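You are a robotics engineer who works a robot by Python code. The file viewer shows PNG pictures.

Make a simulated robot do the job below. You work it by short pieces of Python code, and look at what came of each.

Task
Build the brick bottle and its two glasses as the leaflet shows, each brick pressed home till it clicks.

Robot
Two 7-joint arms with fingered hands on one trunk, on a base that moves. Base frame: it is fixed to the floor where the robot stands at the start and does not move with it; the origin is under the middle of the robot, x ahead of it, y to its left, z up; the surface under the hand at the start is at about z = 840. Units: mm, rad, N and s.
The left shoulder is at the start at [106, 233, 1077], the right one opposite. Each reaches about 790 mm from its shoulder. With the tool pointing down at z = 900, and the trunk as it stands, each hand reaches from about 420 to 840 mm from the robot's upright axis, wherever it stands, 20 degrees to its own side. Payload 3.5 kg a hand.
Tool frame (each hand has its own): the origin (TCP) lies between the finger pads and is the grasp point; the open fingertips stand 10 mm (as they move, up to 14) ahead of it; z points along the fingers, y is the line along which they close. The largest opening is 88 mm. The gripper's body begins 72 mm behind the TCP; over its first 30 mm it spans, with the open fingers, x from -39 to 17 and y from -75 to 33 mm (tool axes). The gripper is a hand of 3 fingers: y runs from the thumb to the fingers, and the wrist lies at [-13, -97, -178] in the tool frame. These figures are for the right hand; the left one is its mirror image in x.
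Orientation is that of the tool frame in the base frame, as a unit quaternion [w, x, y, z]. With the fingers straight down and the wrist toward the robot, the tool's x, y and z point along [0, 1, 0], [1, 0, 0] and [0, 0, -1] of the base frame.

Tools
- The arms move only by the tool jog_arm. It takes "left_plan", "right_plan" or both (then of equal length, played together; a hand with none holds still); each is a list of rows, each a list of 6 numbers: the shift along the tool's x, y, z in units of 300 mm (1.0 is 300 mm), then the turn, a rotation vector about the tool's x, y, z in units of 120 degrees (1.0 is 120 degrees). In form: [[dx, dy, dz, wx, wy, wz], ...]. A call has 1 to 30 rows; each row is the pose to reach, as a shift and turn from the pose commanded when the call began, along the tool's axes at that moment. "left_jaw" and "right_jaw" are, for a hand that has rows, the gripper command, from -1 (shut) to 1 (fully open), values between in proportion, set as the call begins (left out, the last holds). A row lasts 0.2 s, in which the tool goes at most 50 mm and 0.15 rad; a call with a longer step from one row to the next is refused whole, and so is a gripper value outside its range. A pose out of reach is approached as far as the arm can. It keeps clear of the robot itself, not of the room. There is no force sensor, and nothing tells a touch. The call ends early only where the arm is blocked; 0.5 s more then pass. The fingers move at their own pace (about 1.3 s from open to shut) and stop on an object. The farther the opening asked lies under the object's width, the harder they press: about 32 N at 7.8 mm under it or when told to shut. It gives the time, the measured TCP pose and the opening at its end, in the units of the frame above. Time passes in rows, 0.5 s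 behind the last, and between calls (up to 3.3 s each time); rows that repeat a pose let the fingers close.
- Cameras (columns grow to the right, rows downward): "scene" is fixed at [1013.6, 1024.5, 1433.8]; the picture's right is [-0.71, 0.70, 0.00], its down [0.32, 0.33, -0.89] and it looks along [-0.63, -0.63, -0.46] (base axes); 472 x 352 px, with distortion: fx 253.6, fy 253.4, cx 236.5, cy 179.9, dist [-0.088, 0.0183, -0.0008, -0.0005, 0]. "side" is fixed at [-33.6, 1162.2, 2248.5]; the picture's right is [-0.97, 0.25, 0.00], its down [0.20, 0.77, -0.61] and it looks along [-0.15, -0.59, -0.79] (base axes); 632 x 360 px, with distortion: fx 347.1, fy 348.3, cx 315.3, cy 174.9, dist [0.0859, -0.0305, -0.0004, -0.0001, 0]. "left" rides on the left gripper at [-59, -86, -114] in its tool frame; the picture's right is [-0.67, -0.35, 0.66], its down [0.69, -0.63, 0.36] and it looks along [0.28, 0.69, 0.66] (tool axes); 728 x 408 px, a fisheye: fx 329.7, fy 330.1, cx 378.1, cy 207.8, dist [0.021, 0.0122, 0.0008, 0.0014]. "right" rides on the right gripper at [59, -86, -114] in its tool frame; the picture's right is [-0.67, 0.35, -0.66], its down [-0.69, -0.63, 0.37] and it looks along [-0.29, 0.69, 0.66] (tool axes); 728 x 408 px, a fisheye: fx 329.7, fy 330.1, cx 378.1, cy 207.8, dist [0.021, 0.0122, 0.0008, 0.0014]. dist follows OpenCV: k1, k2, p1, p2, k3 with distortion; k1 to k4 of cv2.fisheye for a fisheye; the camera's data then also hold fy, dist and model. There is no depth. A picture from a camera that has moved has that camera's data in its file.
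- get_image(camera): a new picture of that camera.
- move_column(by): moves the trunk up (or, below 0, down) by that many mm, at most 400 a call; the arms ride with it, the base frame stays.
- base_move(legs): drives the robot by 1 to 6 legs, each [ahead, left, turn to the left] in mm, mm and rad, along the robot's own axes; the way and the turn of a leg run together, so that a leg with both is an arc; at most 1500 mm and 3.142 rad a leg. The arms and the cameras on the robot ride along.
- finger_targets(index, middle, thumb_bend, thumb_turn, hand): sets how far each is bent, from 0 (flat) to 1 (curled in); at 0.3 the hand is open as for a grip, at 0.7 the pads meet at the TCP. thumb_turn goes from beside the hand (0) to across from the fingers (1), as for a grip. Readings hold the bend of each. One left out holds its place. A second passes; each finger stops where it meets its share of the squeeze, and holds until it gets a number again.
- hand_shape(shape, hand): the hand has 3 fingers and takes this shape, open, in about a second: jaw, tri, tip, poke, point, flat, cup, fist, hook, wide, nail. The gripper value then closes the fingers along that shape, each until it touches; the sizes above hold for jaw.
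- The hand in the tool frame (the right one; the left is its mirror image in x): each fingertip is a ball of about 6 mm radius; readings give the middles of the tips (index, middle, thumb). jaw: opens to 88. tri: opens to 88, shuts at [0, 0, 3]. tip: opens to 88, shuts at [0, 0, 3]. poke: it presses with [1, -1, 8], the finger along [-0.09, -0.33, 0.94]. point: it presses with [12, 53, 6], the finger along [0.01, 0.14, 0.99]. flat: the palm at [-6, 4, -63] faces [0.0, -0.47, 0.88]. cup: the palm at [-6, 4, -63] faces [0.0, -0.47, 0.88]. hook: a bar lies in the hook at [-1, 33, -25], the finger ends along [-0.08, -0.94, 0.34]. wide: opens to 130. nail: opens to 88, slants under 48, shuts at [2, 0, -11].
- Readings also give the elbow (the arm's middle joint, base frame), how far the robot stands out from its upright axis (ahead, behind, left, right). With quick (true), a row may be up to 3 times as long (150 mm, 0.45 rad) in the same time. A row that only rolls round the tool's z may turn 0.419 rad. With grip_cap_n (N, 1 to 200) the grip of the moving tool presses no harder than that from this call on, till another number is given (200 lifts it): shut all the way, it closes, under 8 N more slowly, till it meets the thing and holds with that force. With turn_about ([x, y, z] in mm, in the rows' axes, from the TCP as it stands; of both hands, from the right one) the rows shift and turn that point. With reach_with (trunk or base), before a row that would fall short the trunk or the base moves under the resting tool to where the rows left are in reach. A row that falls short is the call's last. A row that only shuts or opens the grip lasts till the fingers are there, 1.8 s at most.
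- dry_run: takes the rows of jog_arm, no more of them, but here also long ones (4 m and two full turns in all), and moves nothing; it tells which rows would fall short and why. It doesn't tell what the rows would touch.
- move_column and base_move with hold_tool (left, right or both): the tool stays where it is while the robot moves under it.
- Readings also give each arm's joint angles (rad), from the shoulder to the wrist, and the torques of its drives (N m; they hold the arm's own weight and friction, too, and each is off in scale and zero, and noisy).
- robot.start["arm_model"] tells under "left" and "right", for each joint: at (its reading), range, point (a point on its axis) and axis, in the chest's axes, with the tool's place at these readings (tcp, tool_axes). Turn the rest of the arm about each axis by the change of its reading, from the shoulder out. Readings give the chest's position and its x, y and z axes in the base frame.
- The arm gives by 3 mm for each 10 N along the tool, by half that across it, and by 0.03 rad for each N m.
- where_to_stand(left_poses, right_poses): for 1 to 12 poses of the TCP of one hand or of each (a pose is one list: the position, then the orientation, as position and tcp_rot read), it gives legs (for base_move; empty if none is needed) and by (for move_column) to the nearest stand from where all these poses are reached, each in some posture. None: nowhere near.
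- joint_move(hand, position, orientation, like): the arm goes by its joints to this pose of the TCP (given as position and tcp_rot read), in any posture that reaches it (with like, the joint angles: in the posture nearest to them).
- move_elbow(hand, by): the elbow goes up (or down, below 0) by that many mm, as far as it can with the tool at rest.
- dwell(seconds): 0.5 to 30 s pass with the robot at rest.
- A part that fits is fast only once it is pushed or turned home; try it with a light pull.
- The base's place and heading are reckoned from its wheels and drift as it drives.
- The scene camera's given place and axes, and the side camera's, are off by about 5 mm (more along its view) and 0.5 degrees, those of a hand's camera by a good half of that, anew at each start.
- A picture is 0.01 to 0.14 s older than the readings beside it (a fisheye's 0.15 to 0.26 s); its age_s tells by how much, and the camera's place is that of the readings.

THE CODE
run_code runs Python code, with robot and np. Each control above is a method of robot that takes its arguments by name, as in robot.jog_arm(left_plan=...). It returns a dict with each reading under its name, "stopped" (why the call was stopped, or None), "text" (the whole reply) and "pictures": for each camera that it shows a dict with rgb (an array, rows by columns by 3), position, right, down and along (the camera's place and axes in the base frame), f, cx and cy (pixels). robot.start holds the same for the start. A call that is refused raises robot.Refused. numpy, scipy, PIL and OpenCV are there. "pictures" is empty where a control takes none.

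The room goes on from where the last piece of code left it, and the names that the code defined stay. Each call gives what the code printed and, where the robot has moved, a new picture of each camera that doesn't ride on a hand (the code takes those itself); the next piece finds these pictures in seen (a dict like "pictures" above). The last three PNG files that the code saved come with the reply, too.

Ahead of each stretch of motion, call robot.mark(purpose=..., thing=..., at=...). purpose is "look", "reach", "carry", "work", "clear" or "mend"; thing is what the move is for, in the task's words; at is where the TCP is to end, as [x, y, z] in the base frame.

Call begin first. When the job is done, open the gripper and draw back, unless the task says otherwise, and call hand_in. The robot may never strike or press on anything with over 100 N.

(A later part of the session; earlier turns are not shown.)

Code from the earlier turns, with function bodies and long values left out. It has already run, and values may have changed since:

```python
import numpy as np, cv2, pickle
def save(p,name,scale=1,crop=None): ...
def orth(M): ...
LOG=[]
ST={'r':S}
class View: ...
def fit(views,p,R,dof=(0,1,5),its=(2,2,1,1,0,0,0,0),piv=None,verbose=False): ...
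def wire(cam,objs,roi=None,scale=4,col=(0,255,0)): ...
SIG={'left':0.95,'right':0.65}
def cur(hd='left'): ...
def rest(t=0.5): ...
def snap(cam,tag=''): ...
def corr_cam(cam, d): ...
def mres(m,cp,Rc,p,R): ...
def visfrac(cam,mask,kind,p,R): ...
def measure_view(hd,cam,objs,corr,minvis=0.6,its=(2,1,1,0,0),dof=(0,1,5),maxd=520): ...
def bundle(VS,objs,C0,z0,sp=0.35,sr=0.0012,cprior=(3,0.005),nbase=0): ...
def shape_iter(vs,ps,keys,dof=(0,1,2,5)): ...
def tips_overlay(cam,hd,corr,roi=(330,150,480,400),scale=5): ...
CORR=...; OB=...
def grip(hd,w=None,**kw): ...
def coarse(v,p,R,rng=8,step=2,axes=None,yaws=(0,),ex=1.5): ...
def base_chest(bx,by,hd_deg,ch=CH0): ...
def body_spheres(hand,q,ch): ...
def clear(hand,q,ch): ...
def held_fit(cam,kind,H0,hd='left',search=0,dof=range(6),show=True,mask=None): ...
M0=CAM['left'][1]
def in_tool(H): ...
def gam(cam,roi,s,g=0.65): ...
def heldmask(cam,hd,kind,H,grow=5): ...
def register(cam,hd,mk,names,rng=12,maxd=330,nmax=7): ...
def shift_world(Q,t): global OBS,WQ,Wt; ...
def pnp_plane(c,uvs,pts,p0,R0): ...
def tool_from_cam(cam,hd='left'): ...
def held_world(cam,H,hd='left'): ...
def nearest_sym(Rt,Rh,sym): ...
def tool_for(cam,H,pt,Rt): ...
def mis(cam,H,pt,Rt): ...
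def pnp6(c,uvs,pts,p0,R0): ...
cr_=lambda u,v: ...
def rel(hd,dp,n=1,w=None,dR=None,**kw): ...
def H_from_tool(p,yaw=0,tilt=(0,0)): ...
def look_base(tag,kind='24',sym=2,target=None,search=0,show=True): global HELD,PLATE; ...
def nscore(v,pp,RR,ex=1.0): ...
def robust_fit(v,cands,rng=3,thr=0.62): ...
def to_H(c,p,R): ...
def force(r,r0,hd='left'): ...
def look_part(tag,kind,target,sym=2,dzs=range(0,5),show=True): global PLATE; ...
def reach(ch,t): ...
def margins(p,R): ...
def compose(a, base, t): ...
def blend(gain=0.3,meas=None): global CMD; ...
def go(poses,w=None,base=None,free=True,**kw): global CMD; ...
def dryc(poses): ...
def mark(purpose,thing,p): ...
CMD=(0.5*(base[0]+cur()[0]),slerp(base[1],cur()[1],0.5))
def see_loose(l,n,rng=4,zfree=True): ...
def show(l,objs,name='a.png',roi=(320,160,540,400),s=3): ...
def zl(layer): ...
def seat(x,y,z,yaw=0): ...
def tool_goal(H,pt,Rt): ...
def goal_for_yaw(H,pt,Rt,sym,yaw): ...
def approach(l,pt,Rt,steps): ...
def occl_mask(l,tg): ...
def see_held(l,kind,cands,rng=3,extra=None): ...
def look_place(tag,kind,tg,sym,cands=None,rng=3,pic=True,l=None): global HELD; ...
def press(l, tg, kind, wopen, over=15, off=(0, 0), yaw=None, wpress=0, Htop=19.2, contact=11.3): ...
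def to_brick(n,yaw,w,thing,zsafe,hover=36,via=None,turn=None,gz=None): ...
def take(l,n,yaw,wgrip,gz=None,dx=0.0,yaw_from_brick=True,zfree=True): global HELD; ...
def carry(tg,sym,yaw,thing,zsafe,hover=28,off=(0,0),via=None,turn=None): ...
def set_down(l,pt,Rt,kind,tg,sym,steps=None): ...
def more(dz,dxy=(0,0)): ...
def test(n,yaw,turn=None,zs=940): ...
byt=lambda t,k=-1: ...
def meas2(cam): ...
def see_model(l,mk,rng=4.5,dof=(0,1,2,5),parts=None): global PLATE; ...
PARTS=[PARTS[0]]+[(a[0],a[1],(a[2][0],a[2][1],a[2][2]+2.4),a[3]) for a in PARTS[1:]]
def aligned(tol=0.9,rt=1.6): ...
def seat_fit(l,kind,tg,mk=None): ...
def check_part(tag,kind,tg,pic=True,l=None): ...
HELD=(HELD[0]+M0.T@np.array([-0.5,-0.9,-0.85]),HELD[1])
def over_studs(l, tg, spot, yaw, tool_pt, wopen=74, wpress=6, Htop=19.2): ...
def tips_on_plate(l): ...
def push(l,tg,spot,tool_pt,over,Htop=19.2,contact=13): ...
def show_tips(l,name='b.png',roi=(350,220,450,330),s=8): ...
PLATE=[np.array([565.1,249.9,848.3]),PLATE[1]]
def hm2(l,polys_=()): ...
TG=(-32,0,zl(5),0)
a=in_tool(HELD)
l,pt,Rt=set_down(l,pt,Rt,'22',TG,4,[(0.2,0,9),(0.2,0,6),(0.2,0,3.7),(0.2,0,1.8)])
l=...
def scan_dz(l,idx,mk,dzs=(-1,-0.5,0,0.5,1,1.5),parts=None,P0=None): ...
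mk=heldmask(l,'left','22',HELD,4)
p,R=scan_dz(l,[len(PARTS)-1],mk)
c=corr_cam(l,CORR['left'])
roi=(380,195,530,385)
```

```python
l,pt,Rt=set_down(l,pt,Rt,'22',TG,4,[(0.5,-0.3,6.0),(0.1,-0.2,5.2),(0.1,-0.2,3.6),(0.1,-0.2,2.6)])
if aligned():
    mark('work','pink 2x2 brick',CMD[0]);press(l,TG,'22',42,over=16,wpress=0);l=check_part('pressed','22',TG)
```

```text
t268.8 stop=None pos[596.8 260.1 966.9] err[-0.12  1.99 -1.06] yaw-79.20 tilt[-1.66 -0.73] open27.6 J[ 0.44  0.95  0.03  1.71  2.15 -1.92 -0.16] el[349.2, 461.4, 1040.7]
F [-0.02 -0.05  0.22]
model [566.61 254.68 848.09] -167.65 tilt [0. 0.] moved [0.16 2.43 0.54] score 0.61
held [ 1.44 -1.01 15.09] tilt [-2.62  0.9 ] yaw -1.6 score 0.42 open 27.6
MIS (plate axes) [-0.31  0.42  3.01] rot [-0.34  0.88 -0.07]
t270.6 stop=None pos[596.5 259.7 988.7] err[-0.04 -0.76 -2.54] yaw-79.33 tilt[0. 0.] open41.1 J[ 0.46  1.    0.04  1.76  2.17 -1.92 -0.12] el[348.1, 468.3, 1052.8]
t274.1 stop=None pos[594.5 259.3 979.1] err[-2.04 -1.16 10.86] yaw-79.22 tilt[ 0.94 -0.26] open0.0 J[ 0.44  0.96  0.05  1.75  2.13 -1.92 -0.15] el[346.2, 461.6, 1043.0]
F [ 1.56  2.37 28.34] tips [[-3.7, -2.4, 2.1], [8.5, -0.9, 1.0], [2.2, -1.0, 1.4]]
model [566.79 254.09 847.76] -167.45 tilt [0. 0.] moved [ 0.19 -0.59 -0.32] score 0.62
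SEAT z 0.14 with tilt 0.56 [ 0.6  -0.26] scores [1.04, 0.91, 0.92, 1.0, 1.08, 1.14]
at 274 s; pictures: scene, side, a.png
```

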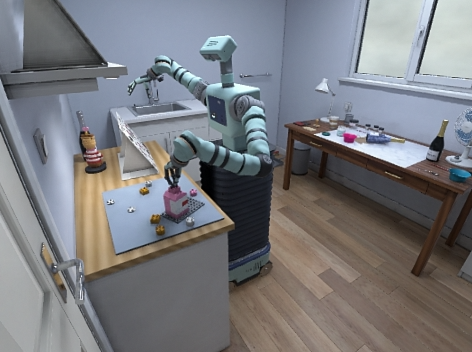

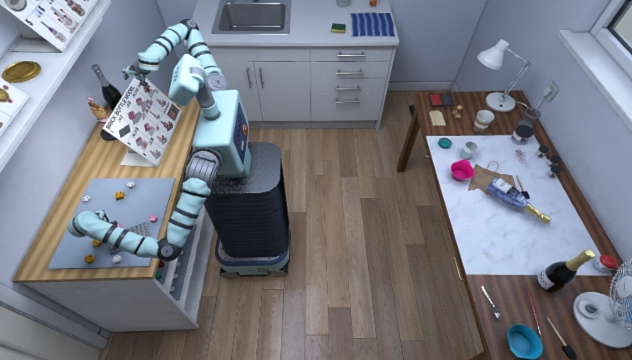

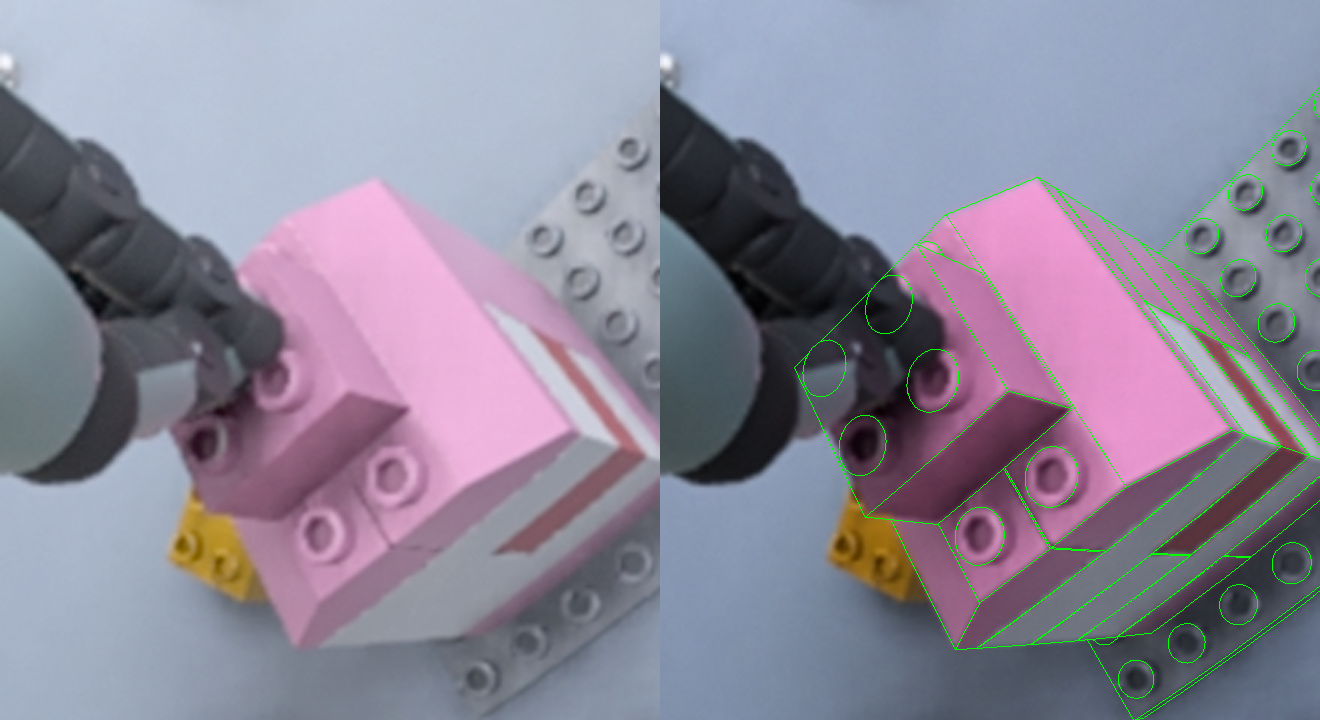

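```python
PARTS.append(('pinkn','22',(-32,0,zl(5)),0.0))
scan_dz(l,[len(PARTS)-1],hm2(l))
l=to_brick('Q',-65.2,46,'round pink brick',1000)
if l is not None:
    p,R=see_loose(l,'Q');c=corr_cam(l,CORR['left']);save(l,'b.png',2);save(wire(c,[(OB['Q'][0],p,R)],scale=6),'a.png')
```

```text
dz (-1, -0.5, 0, 0.5, 1, 1.5) scores [0.6514, 0.647, 0.6463, 0.6483, 0.6529, 0.6608]
7 every row is in reach
t277.1 stop=None pos[468.5 186.9 901.5] err[ 0.2  -0.32  1.22] yaw-65.51 tilt[-0.11 -0.02] open43.9 J[ 0.04  0.77 -0.02  2.32  1.59 -1.68  0.21] el[241.3, 458.4, 972.4]
Q seen at [464.82 184.96 846.46] 24.7 diff [-3.48 -2.27 -0.82] score 0.39
at 278 s; pictures: scene, side, b.png, a.png
```

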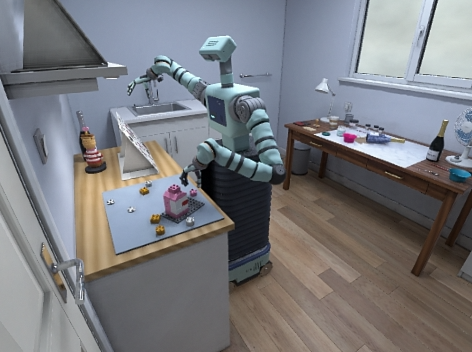

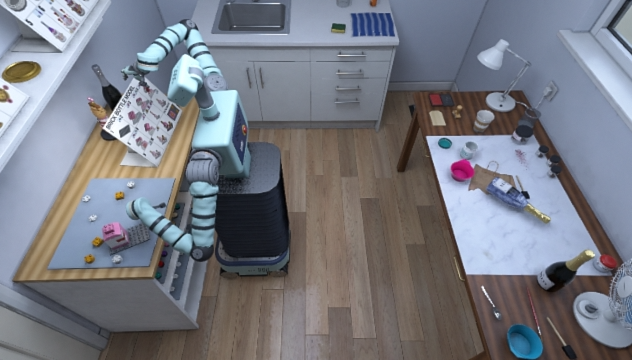

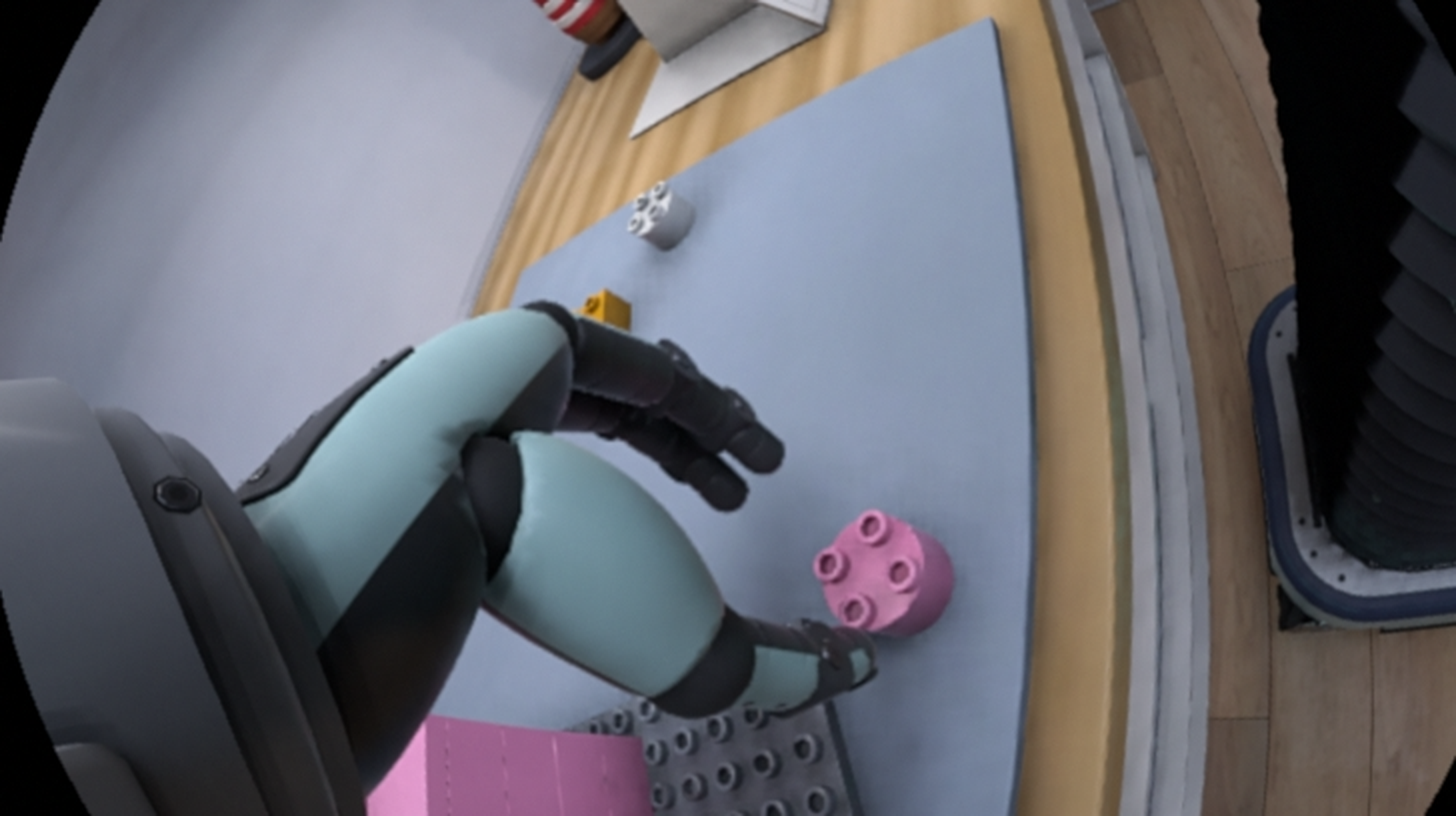

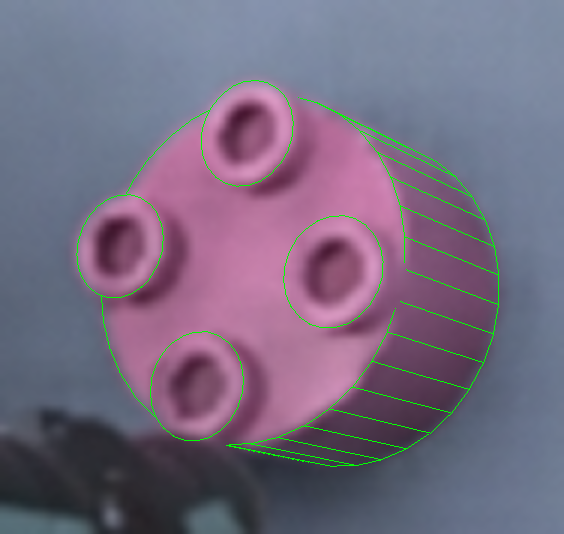

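```python
l=take(l,'Q',-65.2,25,dx=-1.0)
TG=(-32,0,zl(6),0)
a=in_tool(HELD)
if np.abs(a[1]).max()<5 and abs(a[0][0])<5:
    if carry(TG,4,-77,'round pink brick',1012,hover=12):
        l,pt,Rt=look_place('hov','rd',TG,4)
```

```text
Q seen at [464.82 184.96 846.46] 24.7 diff [-3.48 -2.27 -0.82] score 0.39
t278.6 stop=None pos[464.8 186.4 862.3] err[-0.08  2.3  -1.16] yaw-65.04 tilt[-0.09 -0.14] open43.9 J[-0.03  0.68 -0.05  2.27  1.47 -1.63  0.09] el[213.8, 441.2, 954.3]
t 279.9 open 26.1 tips [[-5.5, 16.4, 3.3], [10.3, 18.7, 2.3], [0.2, -18.9, 1.9]] bend [0.6, 0.59, 0.57, 1.0] pos [464.8, 186.5, 862.6] None
held [ 1.97 -0.14 15.47] tilt [-0.82  1.23] yaw -0.7 score 0.53 open 26.0
8 every row is in reach goal [596.28 260.87 997.11] -78.1 [-0.55 -1.38]
t282.5 stop=None pos[593.9 257.9 997. ] err[-2.38 -2.97 -0.11] yaw-78.28 tilt[-0.54 -1.44] open25.0 J[ 0.46  1.    0.05  1.76  2.19 -1.92 -0.09] el[348.3, 464.7, 1054.7]
model [567.43 254.63 846.57] -167.55 tilt [0. 0.] moved [ 0.64  0.54 -1.19] score 0.67
held [ 2.26 -0.65 15.45] tilt [-0.74  0.97] yaw -1.5 score 0.5 open 26.3
MIS (plate axes) [ 2.51  2.42 12.29] rot [0.18 0.06 0.91]
at 283 s; pictures: scene, side, b.png, a.png
```

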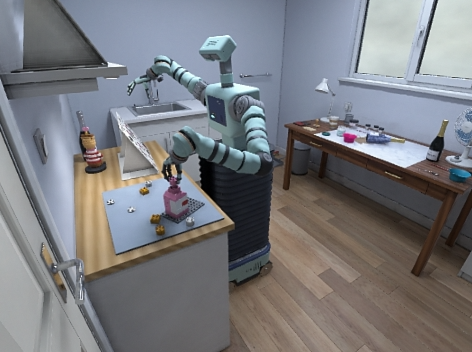

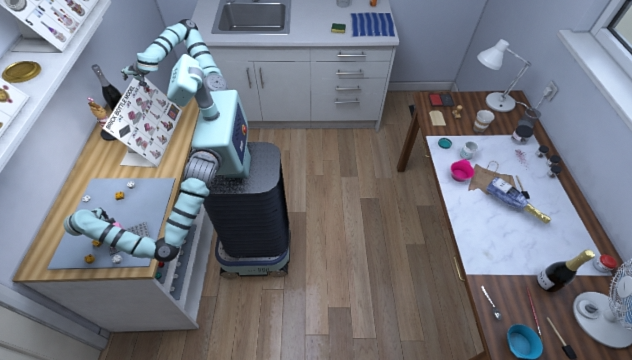

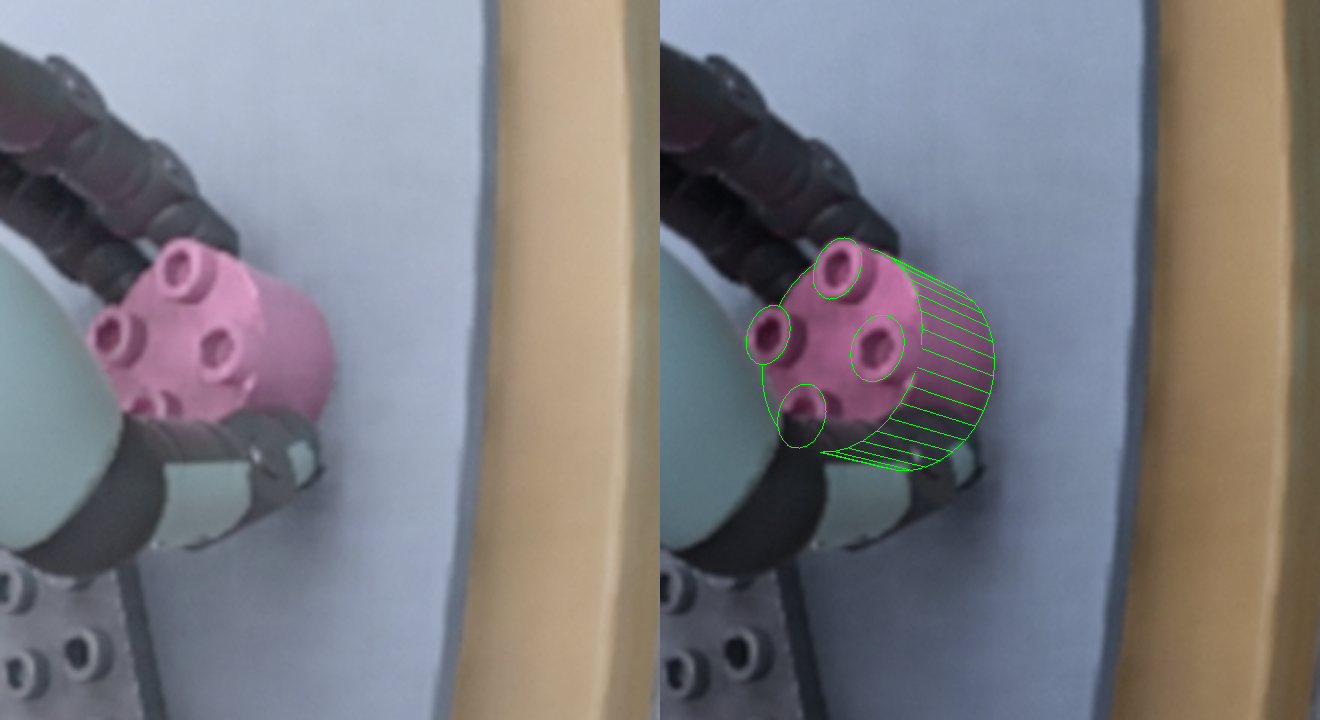

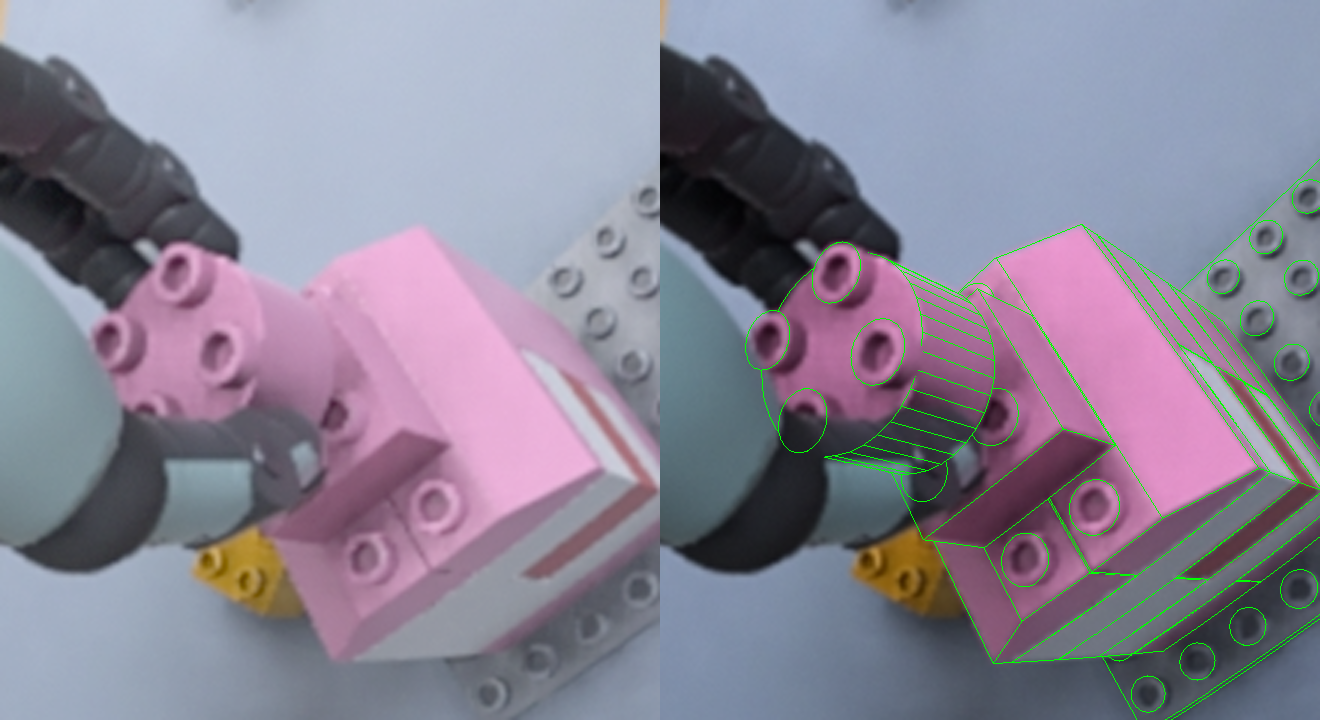

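```python
code='''
def near_and_set(l,pt,Rt,kind,tg,sym,bias=(0,0)):
    m=ST['mis'][0]
    path,base=approach(l,pt,Rt,[(0.45*m[0],0.45*m[1],9.5),(0.15*m[0],0.15*m[1],6.8)]);go(path,base=base);rest()
    l,pt,Rt=look_place('near',kind,tg,sym)
    m=ST['mis'][0]
    if np.abs(m[:2]).max()>3.5 or ST['mscore']>0.85: return l,pt,Rt
    return set_down(l,pt,Rt,kind,tg,sym,[(*bias,min(m[2],6.5)-0.6),(*bias,4.4),(*bias,3.0),(*bias,1.9)])
'''
exec(code);open('lib21.py','w').write(code)
l,pt,Rt=near_and_set(l,pt,Rt,'rd',TG,4)
if aligned(rt=2.5):
    mark('work','round pink brick',CMD[0]);press(l,TG,'rd',42,over=16,wpress=0);l=check_part('pressed','rd',TG)
```

```text
t283.9 stop=None pos[596.6 261.1 992.7] err[0.16 0.77 1.99] yaw-78.63 tilt[-0.45 -1.31] open26.8 J[ 0.45  0.99  0.05  1.75  2.19 -1.93 -0.12] el[349.4, 468.4, 1051.1]
model [566.56 253.48 847.83] -167.32 tilt [0. 0.] moved [-0.87 -1.15  1.25] score 0.65
held [ 1.98 -0.97 15.37] tilt [0.19 0.93] yaw -1.1 score 0.55 open 26.0
MIS (plate axes) [-0.24  0.36  6.92] rot [ 0.41 -0.98 -0.2 ]
t285.7 stop=None pos[594.7 259.9 985.8] err[-1.23  0.51 -1.16] yaw-78.75 tilt[ 0.17 -0.56] open23.6 J[ 0.44  0.98  0.06  1.76  2.16 -1.92 -0.12] el[347.6, 464.6, 1046.0]
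F [-0.18 -0.12  1.84]
model [567.42 253.5  847.34] -167.39 tilt [0. 0.] moved [ 0.86  0.02 -0.49] score 0.65
held [ 2.13 -1.52 14.38] tilt [-1.37  1.49] yaw -1.1 score 0.53 open 26.5
MIS (plate axes) [ 0.14 -0.56  3.71] rot [-0.69  1.39 -0.11]
t287.6 stop=None pos[ 596.2  259.8 1008.9] err[-1.14  0.4  -0.79] yaw-78.86 tilt[-0.13  0.1 ] open41.2 J[ 0.48  1.03  0.03  1.76  2.21 -1.93 -0.08] el[350.6, 471.3, 1065.1]
t291.2 stop=None pos[595.  259.6 997.2] err[-2.34  0.2  10.51] yaw-78.75 tilt[0.56 0.17] open0.0 J[ 0.47  1.    0.05  1.76  2.17 -1.93 -0.1 ] el[353.1, 463.0, 1051.7]
F [ 1.78  3.98 24.43] tips [[-5.9, -2.6, 2.0], [8.4, -3.2, 1.4], [0.7, 0.5, 1.5]]
model [565.64 254.71 848.09] -167.7 tilt [0. 0.] moved [-1.79  1.21  0.76] score 0.67
SEAT z 0.41 with tilt 0.43 [-0.17  0.38] scores [0.98, 0.88, 0.9, 0.97, 0.97, 1.0]
at 291 s; pictures: scene, side, a.png
```

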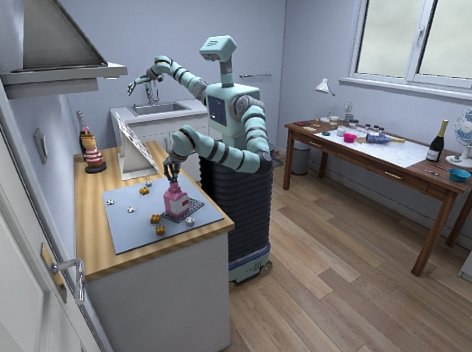

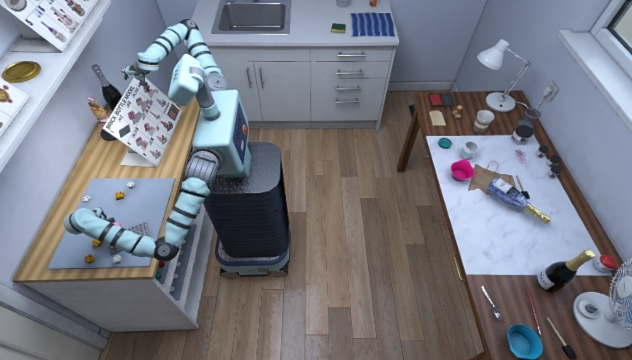

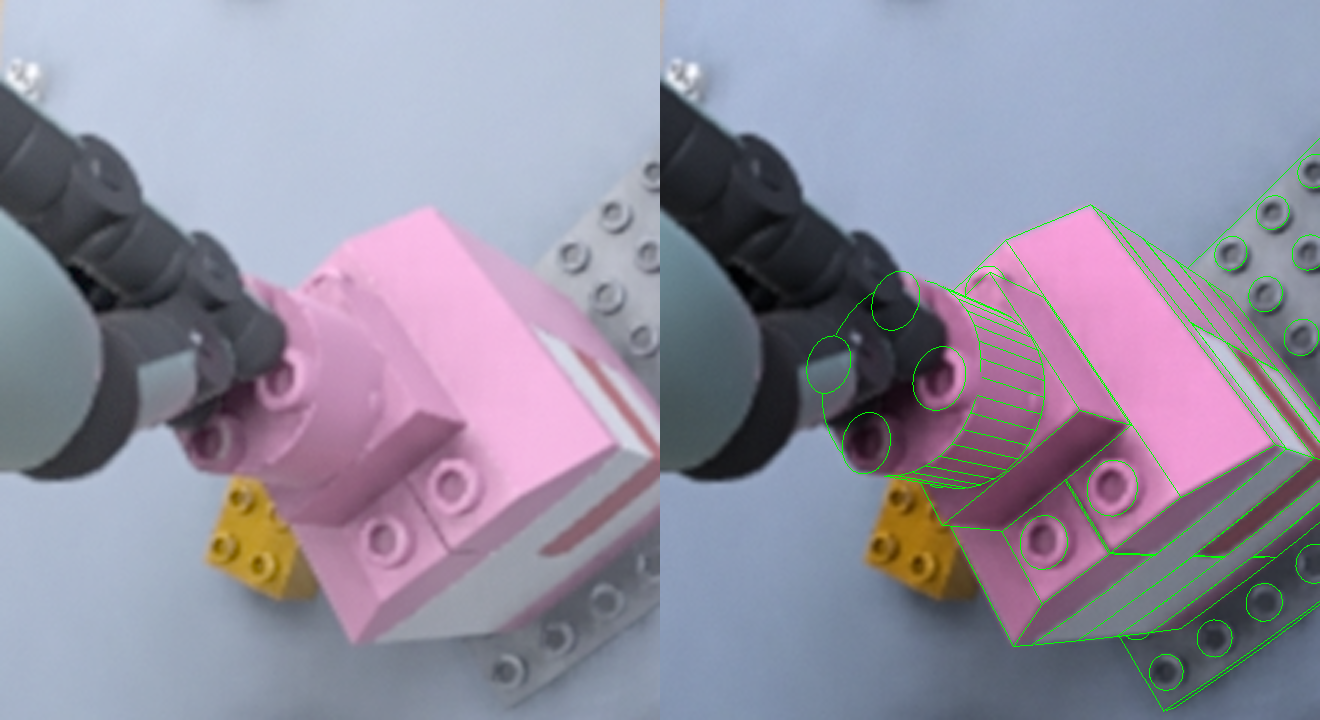

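```python
PARTS.append(('pinkr','rd',(-32,0,zl(6)),0.0))
scan_dz(l,[len(PARTS)-1],hm2(l))
l=to_brick('O',-72.3,46,'round gold brick',1015)
if l is not None:
    p,R=see_loose(l,'O');c=corr_cam(l,CORR['left']);save(l,'b.png',2);save(wire(c,[(OB['O'][0],p,R)],scale=6),'a.png')
```

```text
dz (-1, -0.5, 0, 0.5, 1, 1.5) scores [0.6792, 0.6785, 0.6795, 0.6804, 0.6853, 0.6866]
7 every row is in reach
t294.2 stop=None pos[693.2 322.5 900.5] err[-17.29   2.24   0.22] yaw-72.51 tilt[-0.02  0.11] open46.5 J[ 0.63  0.84  0.03  1.13  1.93 -1.85 -0.56] el[388.8, 419.6, 1042.2]
O seen at [710.43 318.53 846.13] 17.8 diff [-0.07 -1.73 -1.16] score 0.46
at 295 s; pictures: scene, side, b.png, a.png
```

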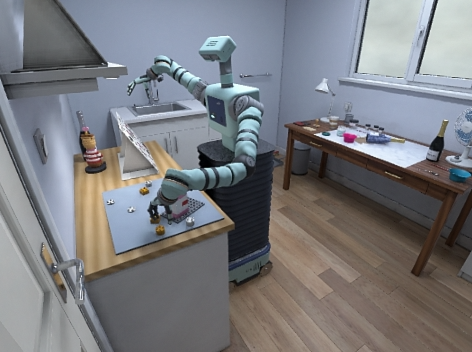

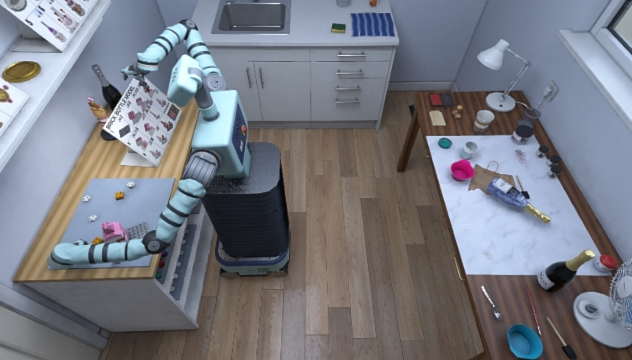

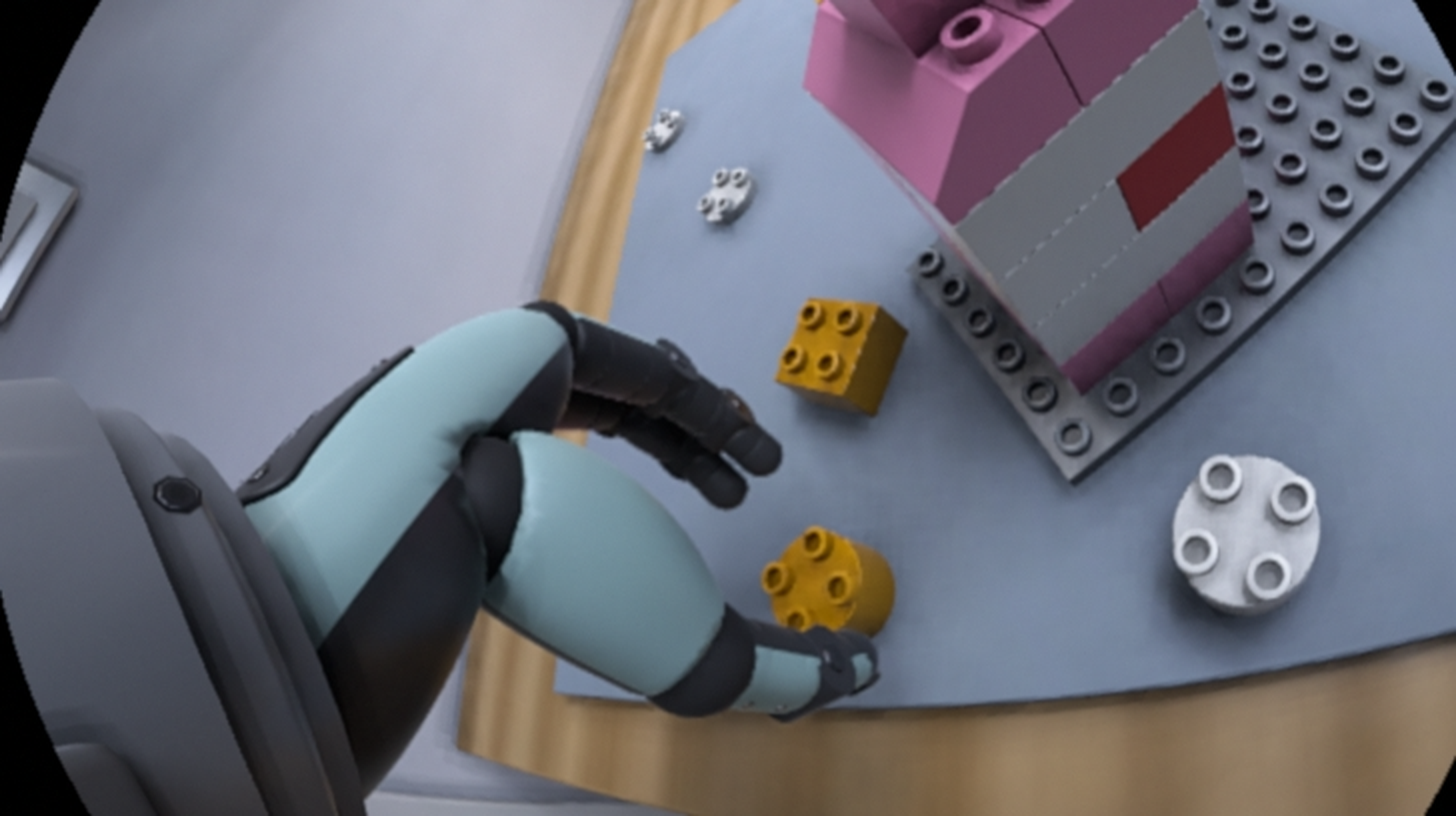

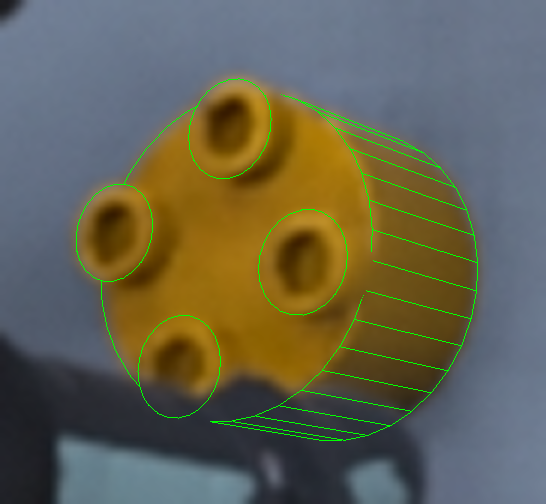

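```python
print(ST['r']['text']);print(CMD[0],cur()[0],tool_from_cam(l)[0])
print([ (p['tag'],p['read']['chest position']) for cam,p in LOG[-6:]])
s=snap('side');sc=snap('scene');save(s,'a.png',5,(30,150,260,300));save(sc,'b.png',5,(90,110,290,270))
```

```text
clock: 294.7
left_position: [693.5, 322.7, 900.1]
left_tcp_rot: [-0.001, 0.988, 0.152, 0.0]
left_opening: 46.5
left_shape: jaw
left_bend: [0.49, 0.49, 0.48, 1.0]
left_fingertips: [[-4.7, 29.4, 3.1], [9.3, 28.4, 2.7], [-1.0, -30.3, 2.5]]
left_joint angles: [0.63, 0.841, 0.028, 1.127, 1.923, -1.848, -0.559]
left_joint torques: [10.81, 10.67, 3.83, 3.54, 0.31, 0.3, 0.05]
left_elbow: [388.8, 419.6, 1042.2]
right_position: [421.7, -318.8, 1221.1]
right_tcp_rot: [0.156, 0.859, 0.486, -0.036]
right_opening: 87.8
right_shape: jaw
right_bend: [0.3, 0.3, 0.3, 0.97]
right_fingertips: [[5.2, 49.4, 2.0], [-8.6, 50.1, 3.1], [0.3, -50.2, 1.0]]
right_joint angles: [2.117, 1.513, -1.414, 2.356, -2.581, 2.152, -2.457]
right_joint torques: [8.18, -0.86, 4.22, -2.52, -0.42, -0.12, 0.11]
right_elbow: [148.9, -463.6, 1355.0]
trunk travel left (down, up): [-268.0, 186.0]
robot x, y, heading: [82.1, 34.0, -0.234]
stands out: [573.0, 253.0, 568.0, 537.0]
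chest position: [82.3, 36.1, 1192.4]
chest axes: [[0.9682, -0.2309, -0.0961], [0.2319, 0.9727, -0.0005], [0.0936, -0.0218, 0.9954]]
[682.01 322.7  901.71] [693.5 322.7 900.1] [695.45 322.35 900.87]
[('gripQ', [79.8, 34.8, 1192.3]), ('hov', [81.1, 36.0, 1192.8]), ('near', [81.0, 36.0, 1192.8]), ('set', [80.9, 35.7, 1192.8]), ('pressed', [77.6, 34.4, 1191.8]), ('overO', [82.3, 36.1, 1192.4])]
at 295 s; pictures: a.png, b.png
```

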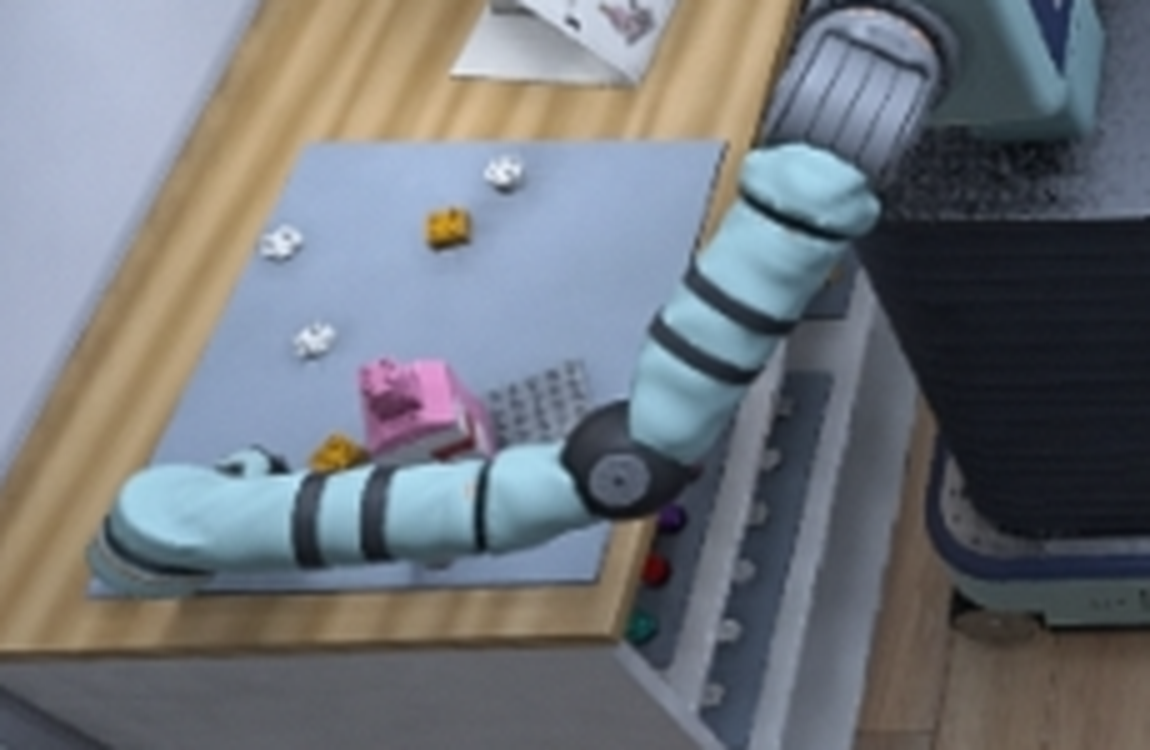

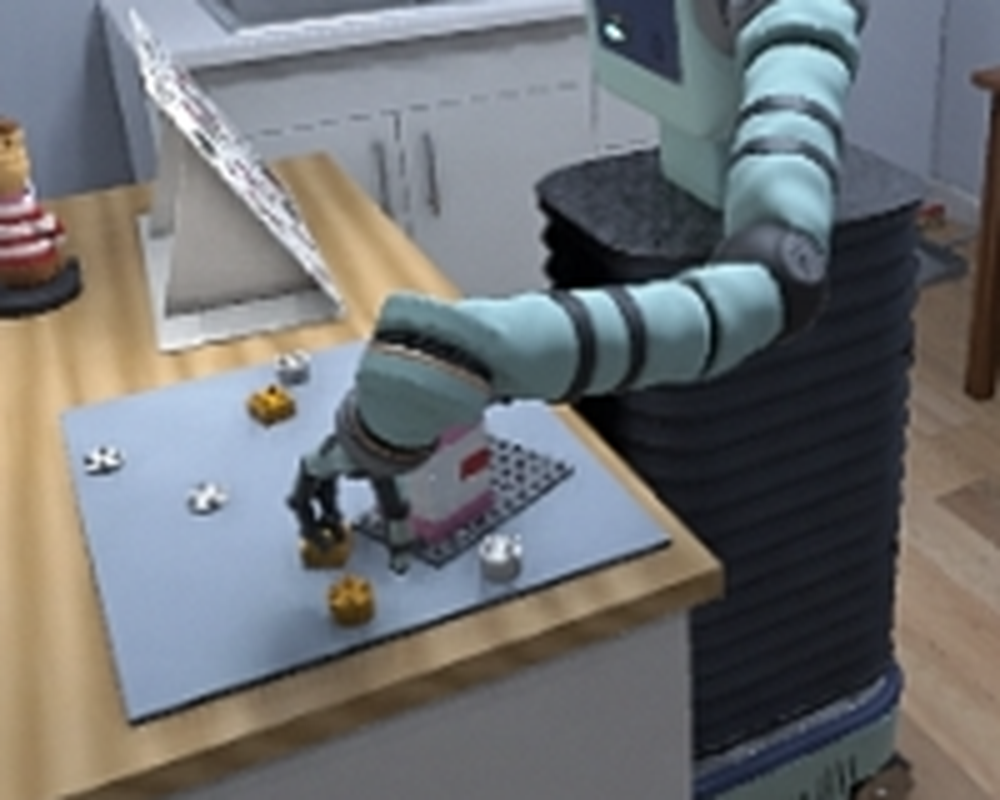

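```python
print(np.linalg.svd(CMD[1])[1],np.linalg.svd(PLATE[1])[1],np.linalg.svd(HELD[1])[1],np.linalg.svd(M0)[1])
code='''
def compose(a,base,t):
    Ra,Rb,Rt=orth(a[1]),orth(base[1]),orth(t[1])
    return a[0]+Ra@(Rb.T@(t[0]-base[0])),orth(Ra@Rb.T@Rt)
'''
exec(code);open('lib22.py','w').write(code)
CMD=((cur()[0]*2+tool_from_cam(l)[0])/3,orth(cur()[1]));print(CMD)
```

```text
[1.18 0.82 0.79] [1. 1. 1.] [1. 1. 1.] [1. 1. 1.]
(array([694.15, 322.58, 900.36]), array([[ 0.95,  0.3 , -0.  ],
       [ 0.3 , -0.95,  0.  ],
       [ 0.  , -0.  , -1.  ]]))
at 295 s; pictures: none, as the robot has not moved
```

```python
l=take(l,'O',-72.3,25,dx=-1.0)
TG=(-32,0,zl(7),0)
a=in_tool(HELD)
if np.abs(a[1]).max()<5 and abs(a[0][0])<5:
    if carry(TG,4,-77,'round gold brick',1032,hover=12):
        l,pt,Rt=look_place('hov','rd',TG,4)
```

```text
O seen at [710.43 318.53 846.13] 17.8 diff [-0.07 -1.73 -1.16] score 0.46
t295.7 stop=None pos[708.2 318.3 863.2] err[-2.19  0.62  0.07] yaw-72.05 tilt[-0.02  0.11] open46.5 J[ 0.68  0.77  0.02  0.96  1.83 -1.77 -0.7 ] el[399.6, 400.5, 1035.3]
t 296.8 open 29.8 tips [[-4.7, 18.8, 2.7], [9.0, 20.6, 1.8], [-0.1, -16.5, 0.7]] bend [0.59, 0.57, 0.57, 1.0] pos [708.3, 318.3, 863.2] None
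held [ 2.22  2.21 16.33] tilt [-1.87  0.21] yaw -0.2 score 0.47 open 26.5
8 every row is in reach goal [ 594.77  263.39 1017.53] -77.8 [-1.78 -0.6 ]
t299.4 stop=None pos[ 593.8  262.8 1020.9] err[-0.97 -0.59  3.37] yaw-77.71 tilt[-2.   -0.68] open26.1 J[ 0.5   1.05  0.04  1.76  2.27 -1.97 -0.02] el[356.3, 472.8, 1070.4]
model [566.92 253.34 847.12] -167.61 tilt [0. 0.] moved [ 1.28 -1.37 -0.97] score 0.72
held [ 2.34  0.77 16.46] tilt [-0.62  0.72] yaw -0.4 score 0.58 open 27.0
MIS (plate axes) [ 2.29 -1.12 15.91] rot [-0.4  -1.39  0.33]
at 300 s; pictures: scene, side, b.png, a.png
```

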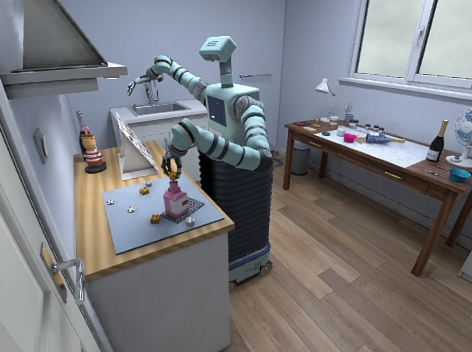

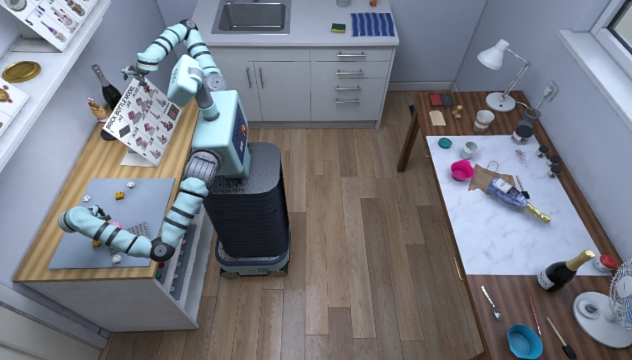

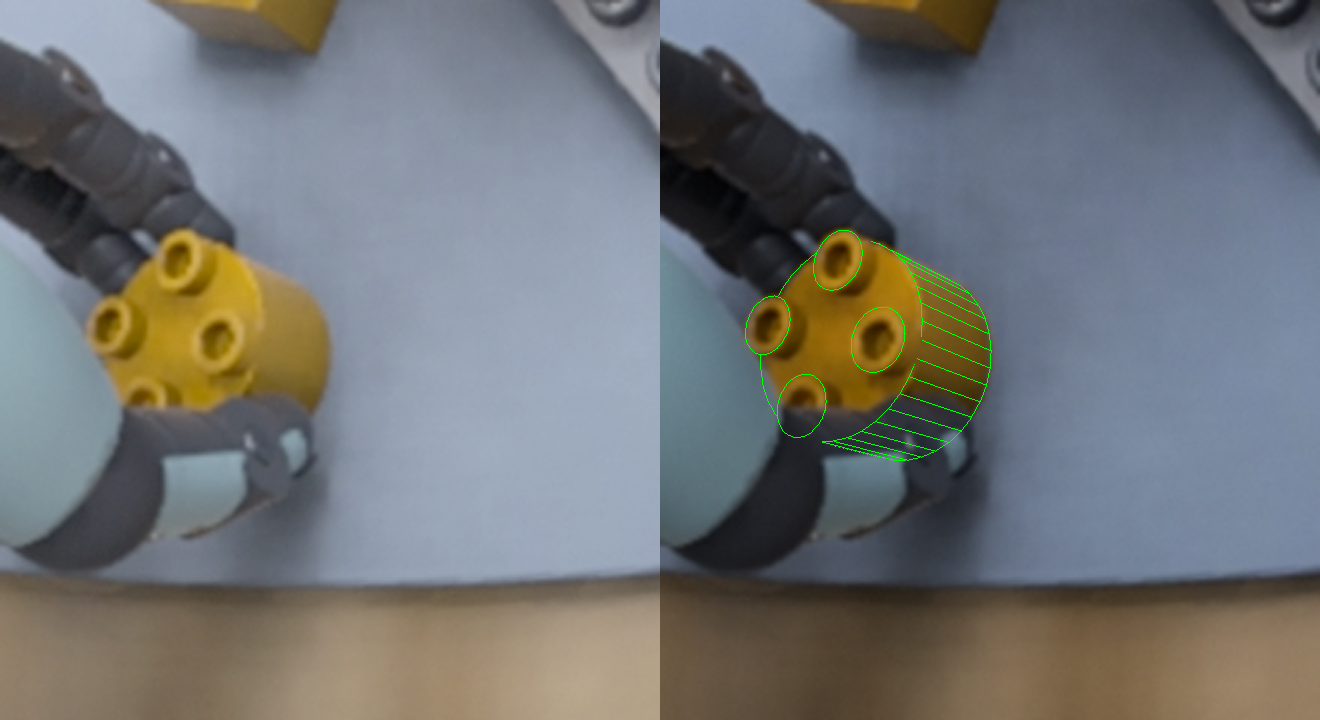

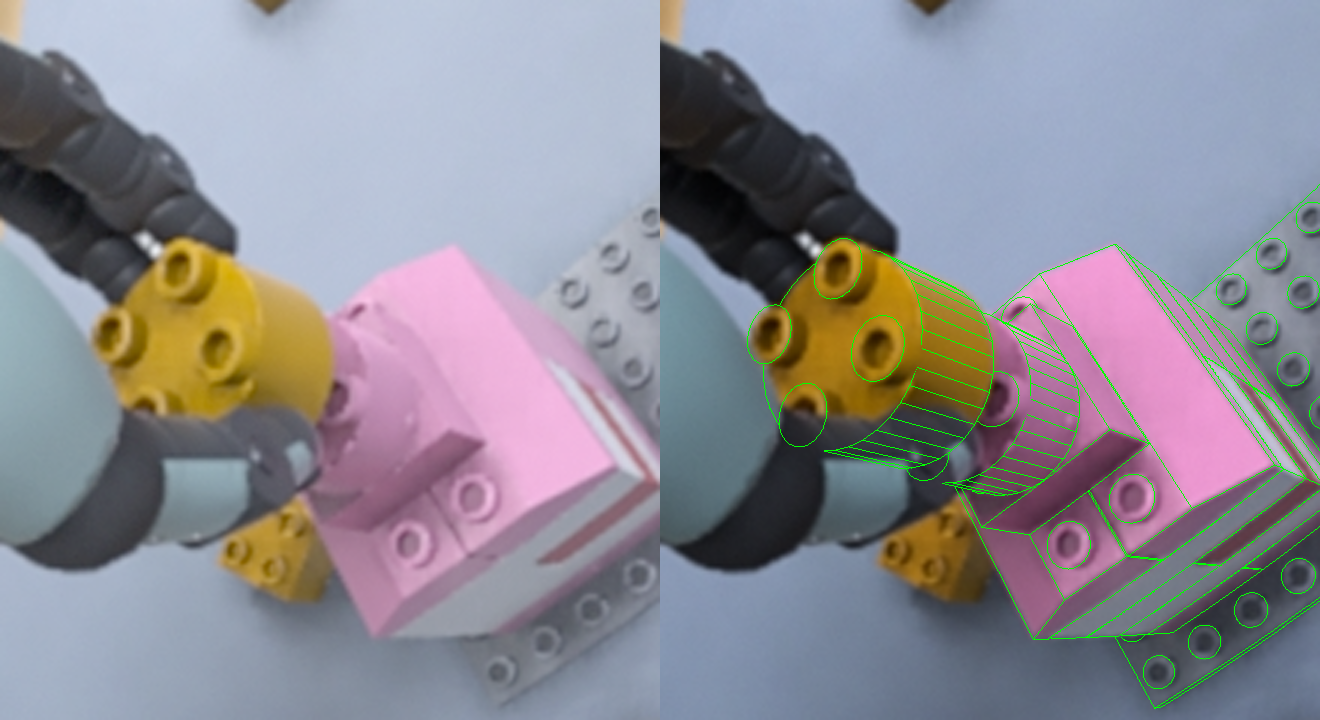

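```python
l,pt,Rt=near_and_set(l,pt,Rt,'rd',TG,4)
if aligned(rt=2.5):
    mark('work','round gold brick',CMD[0]);press(l,TG,'rd',42,over=17.5,wpress=0);l=check_part('pressed','rd',TG)
```

```text
t300.8 stop=None pos[ 595.1  262.  1009.6] err[-0.39  1.2  -1.84] yaw-78.18 tilt[-0.49 -0.86] open26.9 J[ 0.48  1.    0.08  1.76  2.22 -1.98 -0.04] el[355.6, 464.3, 1054.0]
model [566.36 252.39 848.12] -167.67 tilt [0. 0.] moved [-0.57 -0.95  1.  ] score 0.68
held [ 2.66  0.76 16.17] tilt [-1.72  0.96] yaw 0.4 score 0.55 open 26.9
MIS (plate axes) [-0.76 -0.67  5.7 ] rot [-0.26  1.2  -0.77]
t302.5 stop=None pos[ 595.7  263.  1007.6] err[0.43 3.24 0.31] yaw-77.00 tilt[-1.48 -1.21] open27.4 J[ 0.48  1.    0.07  1.75  2.22 -1.98 -0.04] el[356.4, 465.1, 1054.0]
F [ 0.14 -0.28  1.85]
model [566.46 255.52 846.83] -167.4 tilt [0. 0.] moved [ 0.11  3.13 -1.29] score 0.68
held [ 3.11  1.29 15.85] tilt [-2.45  0.24] yaw 0.3 score 0.54 open 27.1
MIS (plate axes) [-0.65  0.71  3.  ] rot [0.56 0.8  0.03]
t304.2 stop=None pos[ 596.9  261.8 1026.7] err[ 0.49  0.41 -1.68] yaw-77.14 tilt[-0.19 -0.37] open39.6 J[ 0.51  1.04  0.06  1.77  2.24 -1.97 -0.  ] el[362.1, 470.9, 1069.4]
t307.5 stop=None pos[ 595.   260.4 1015.9] err[-1.41 -0.99 12.02] yaw-76.90 tilt[ 0.58 -0.05] open0.1 J[ 0.49  1.02  0.07  1.77  2.2  -1.96 -0.03] el[353.2, 469.9, 1061.9]
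F [-1.13  2.64 27.7 ] tips [[-3.9, -2.1, 1.7], [8.8, -1.6, 1.3], [2.3, 0.5, 1.6]]
model [567.19 255.46 847.98] -167.09 tilt [0. 0.] moved [ 0.73 -0.07  1.15] score 0.7
SEAT z 0.63 with tilt 0.67 [-0.97 -0.43] scores [0.82, 0.75, 0.75, 0.78, 0.84, 0.89]
at 308 s; pictures: scene, side, a.png
```

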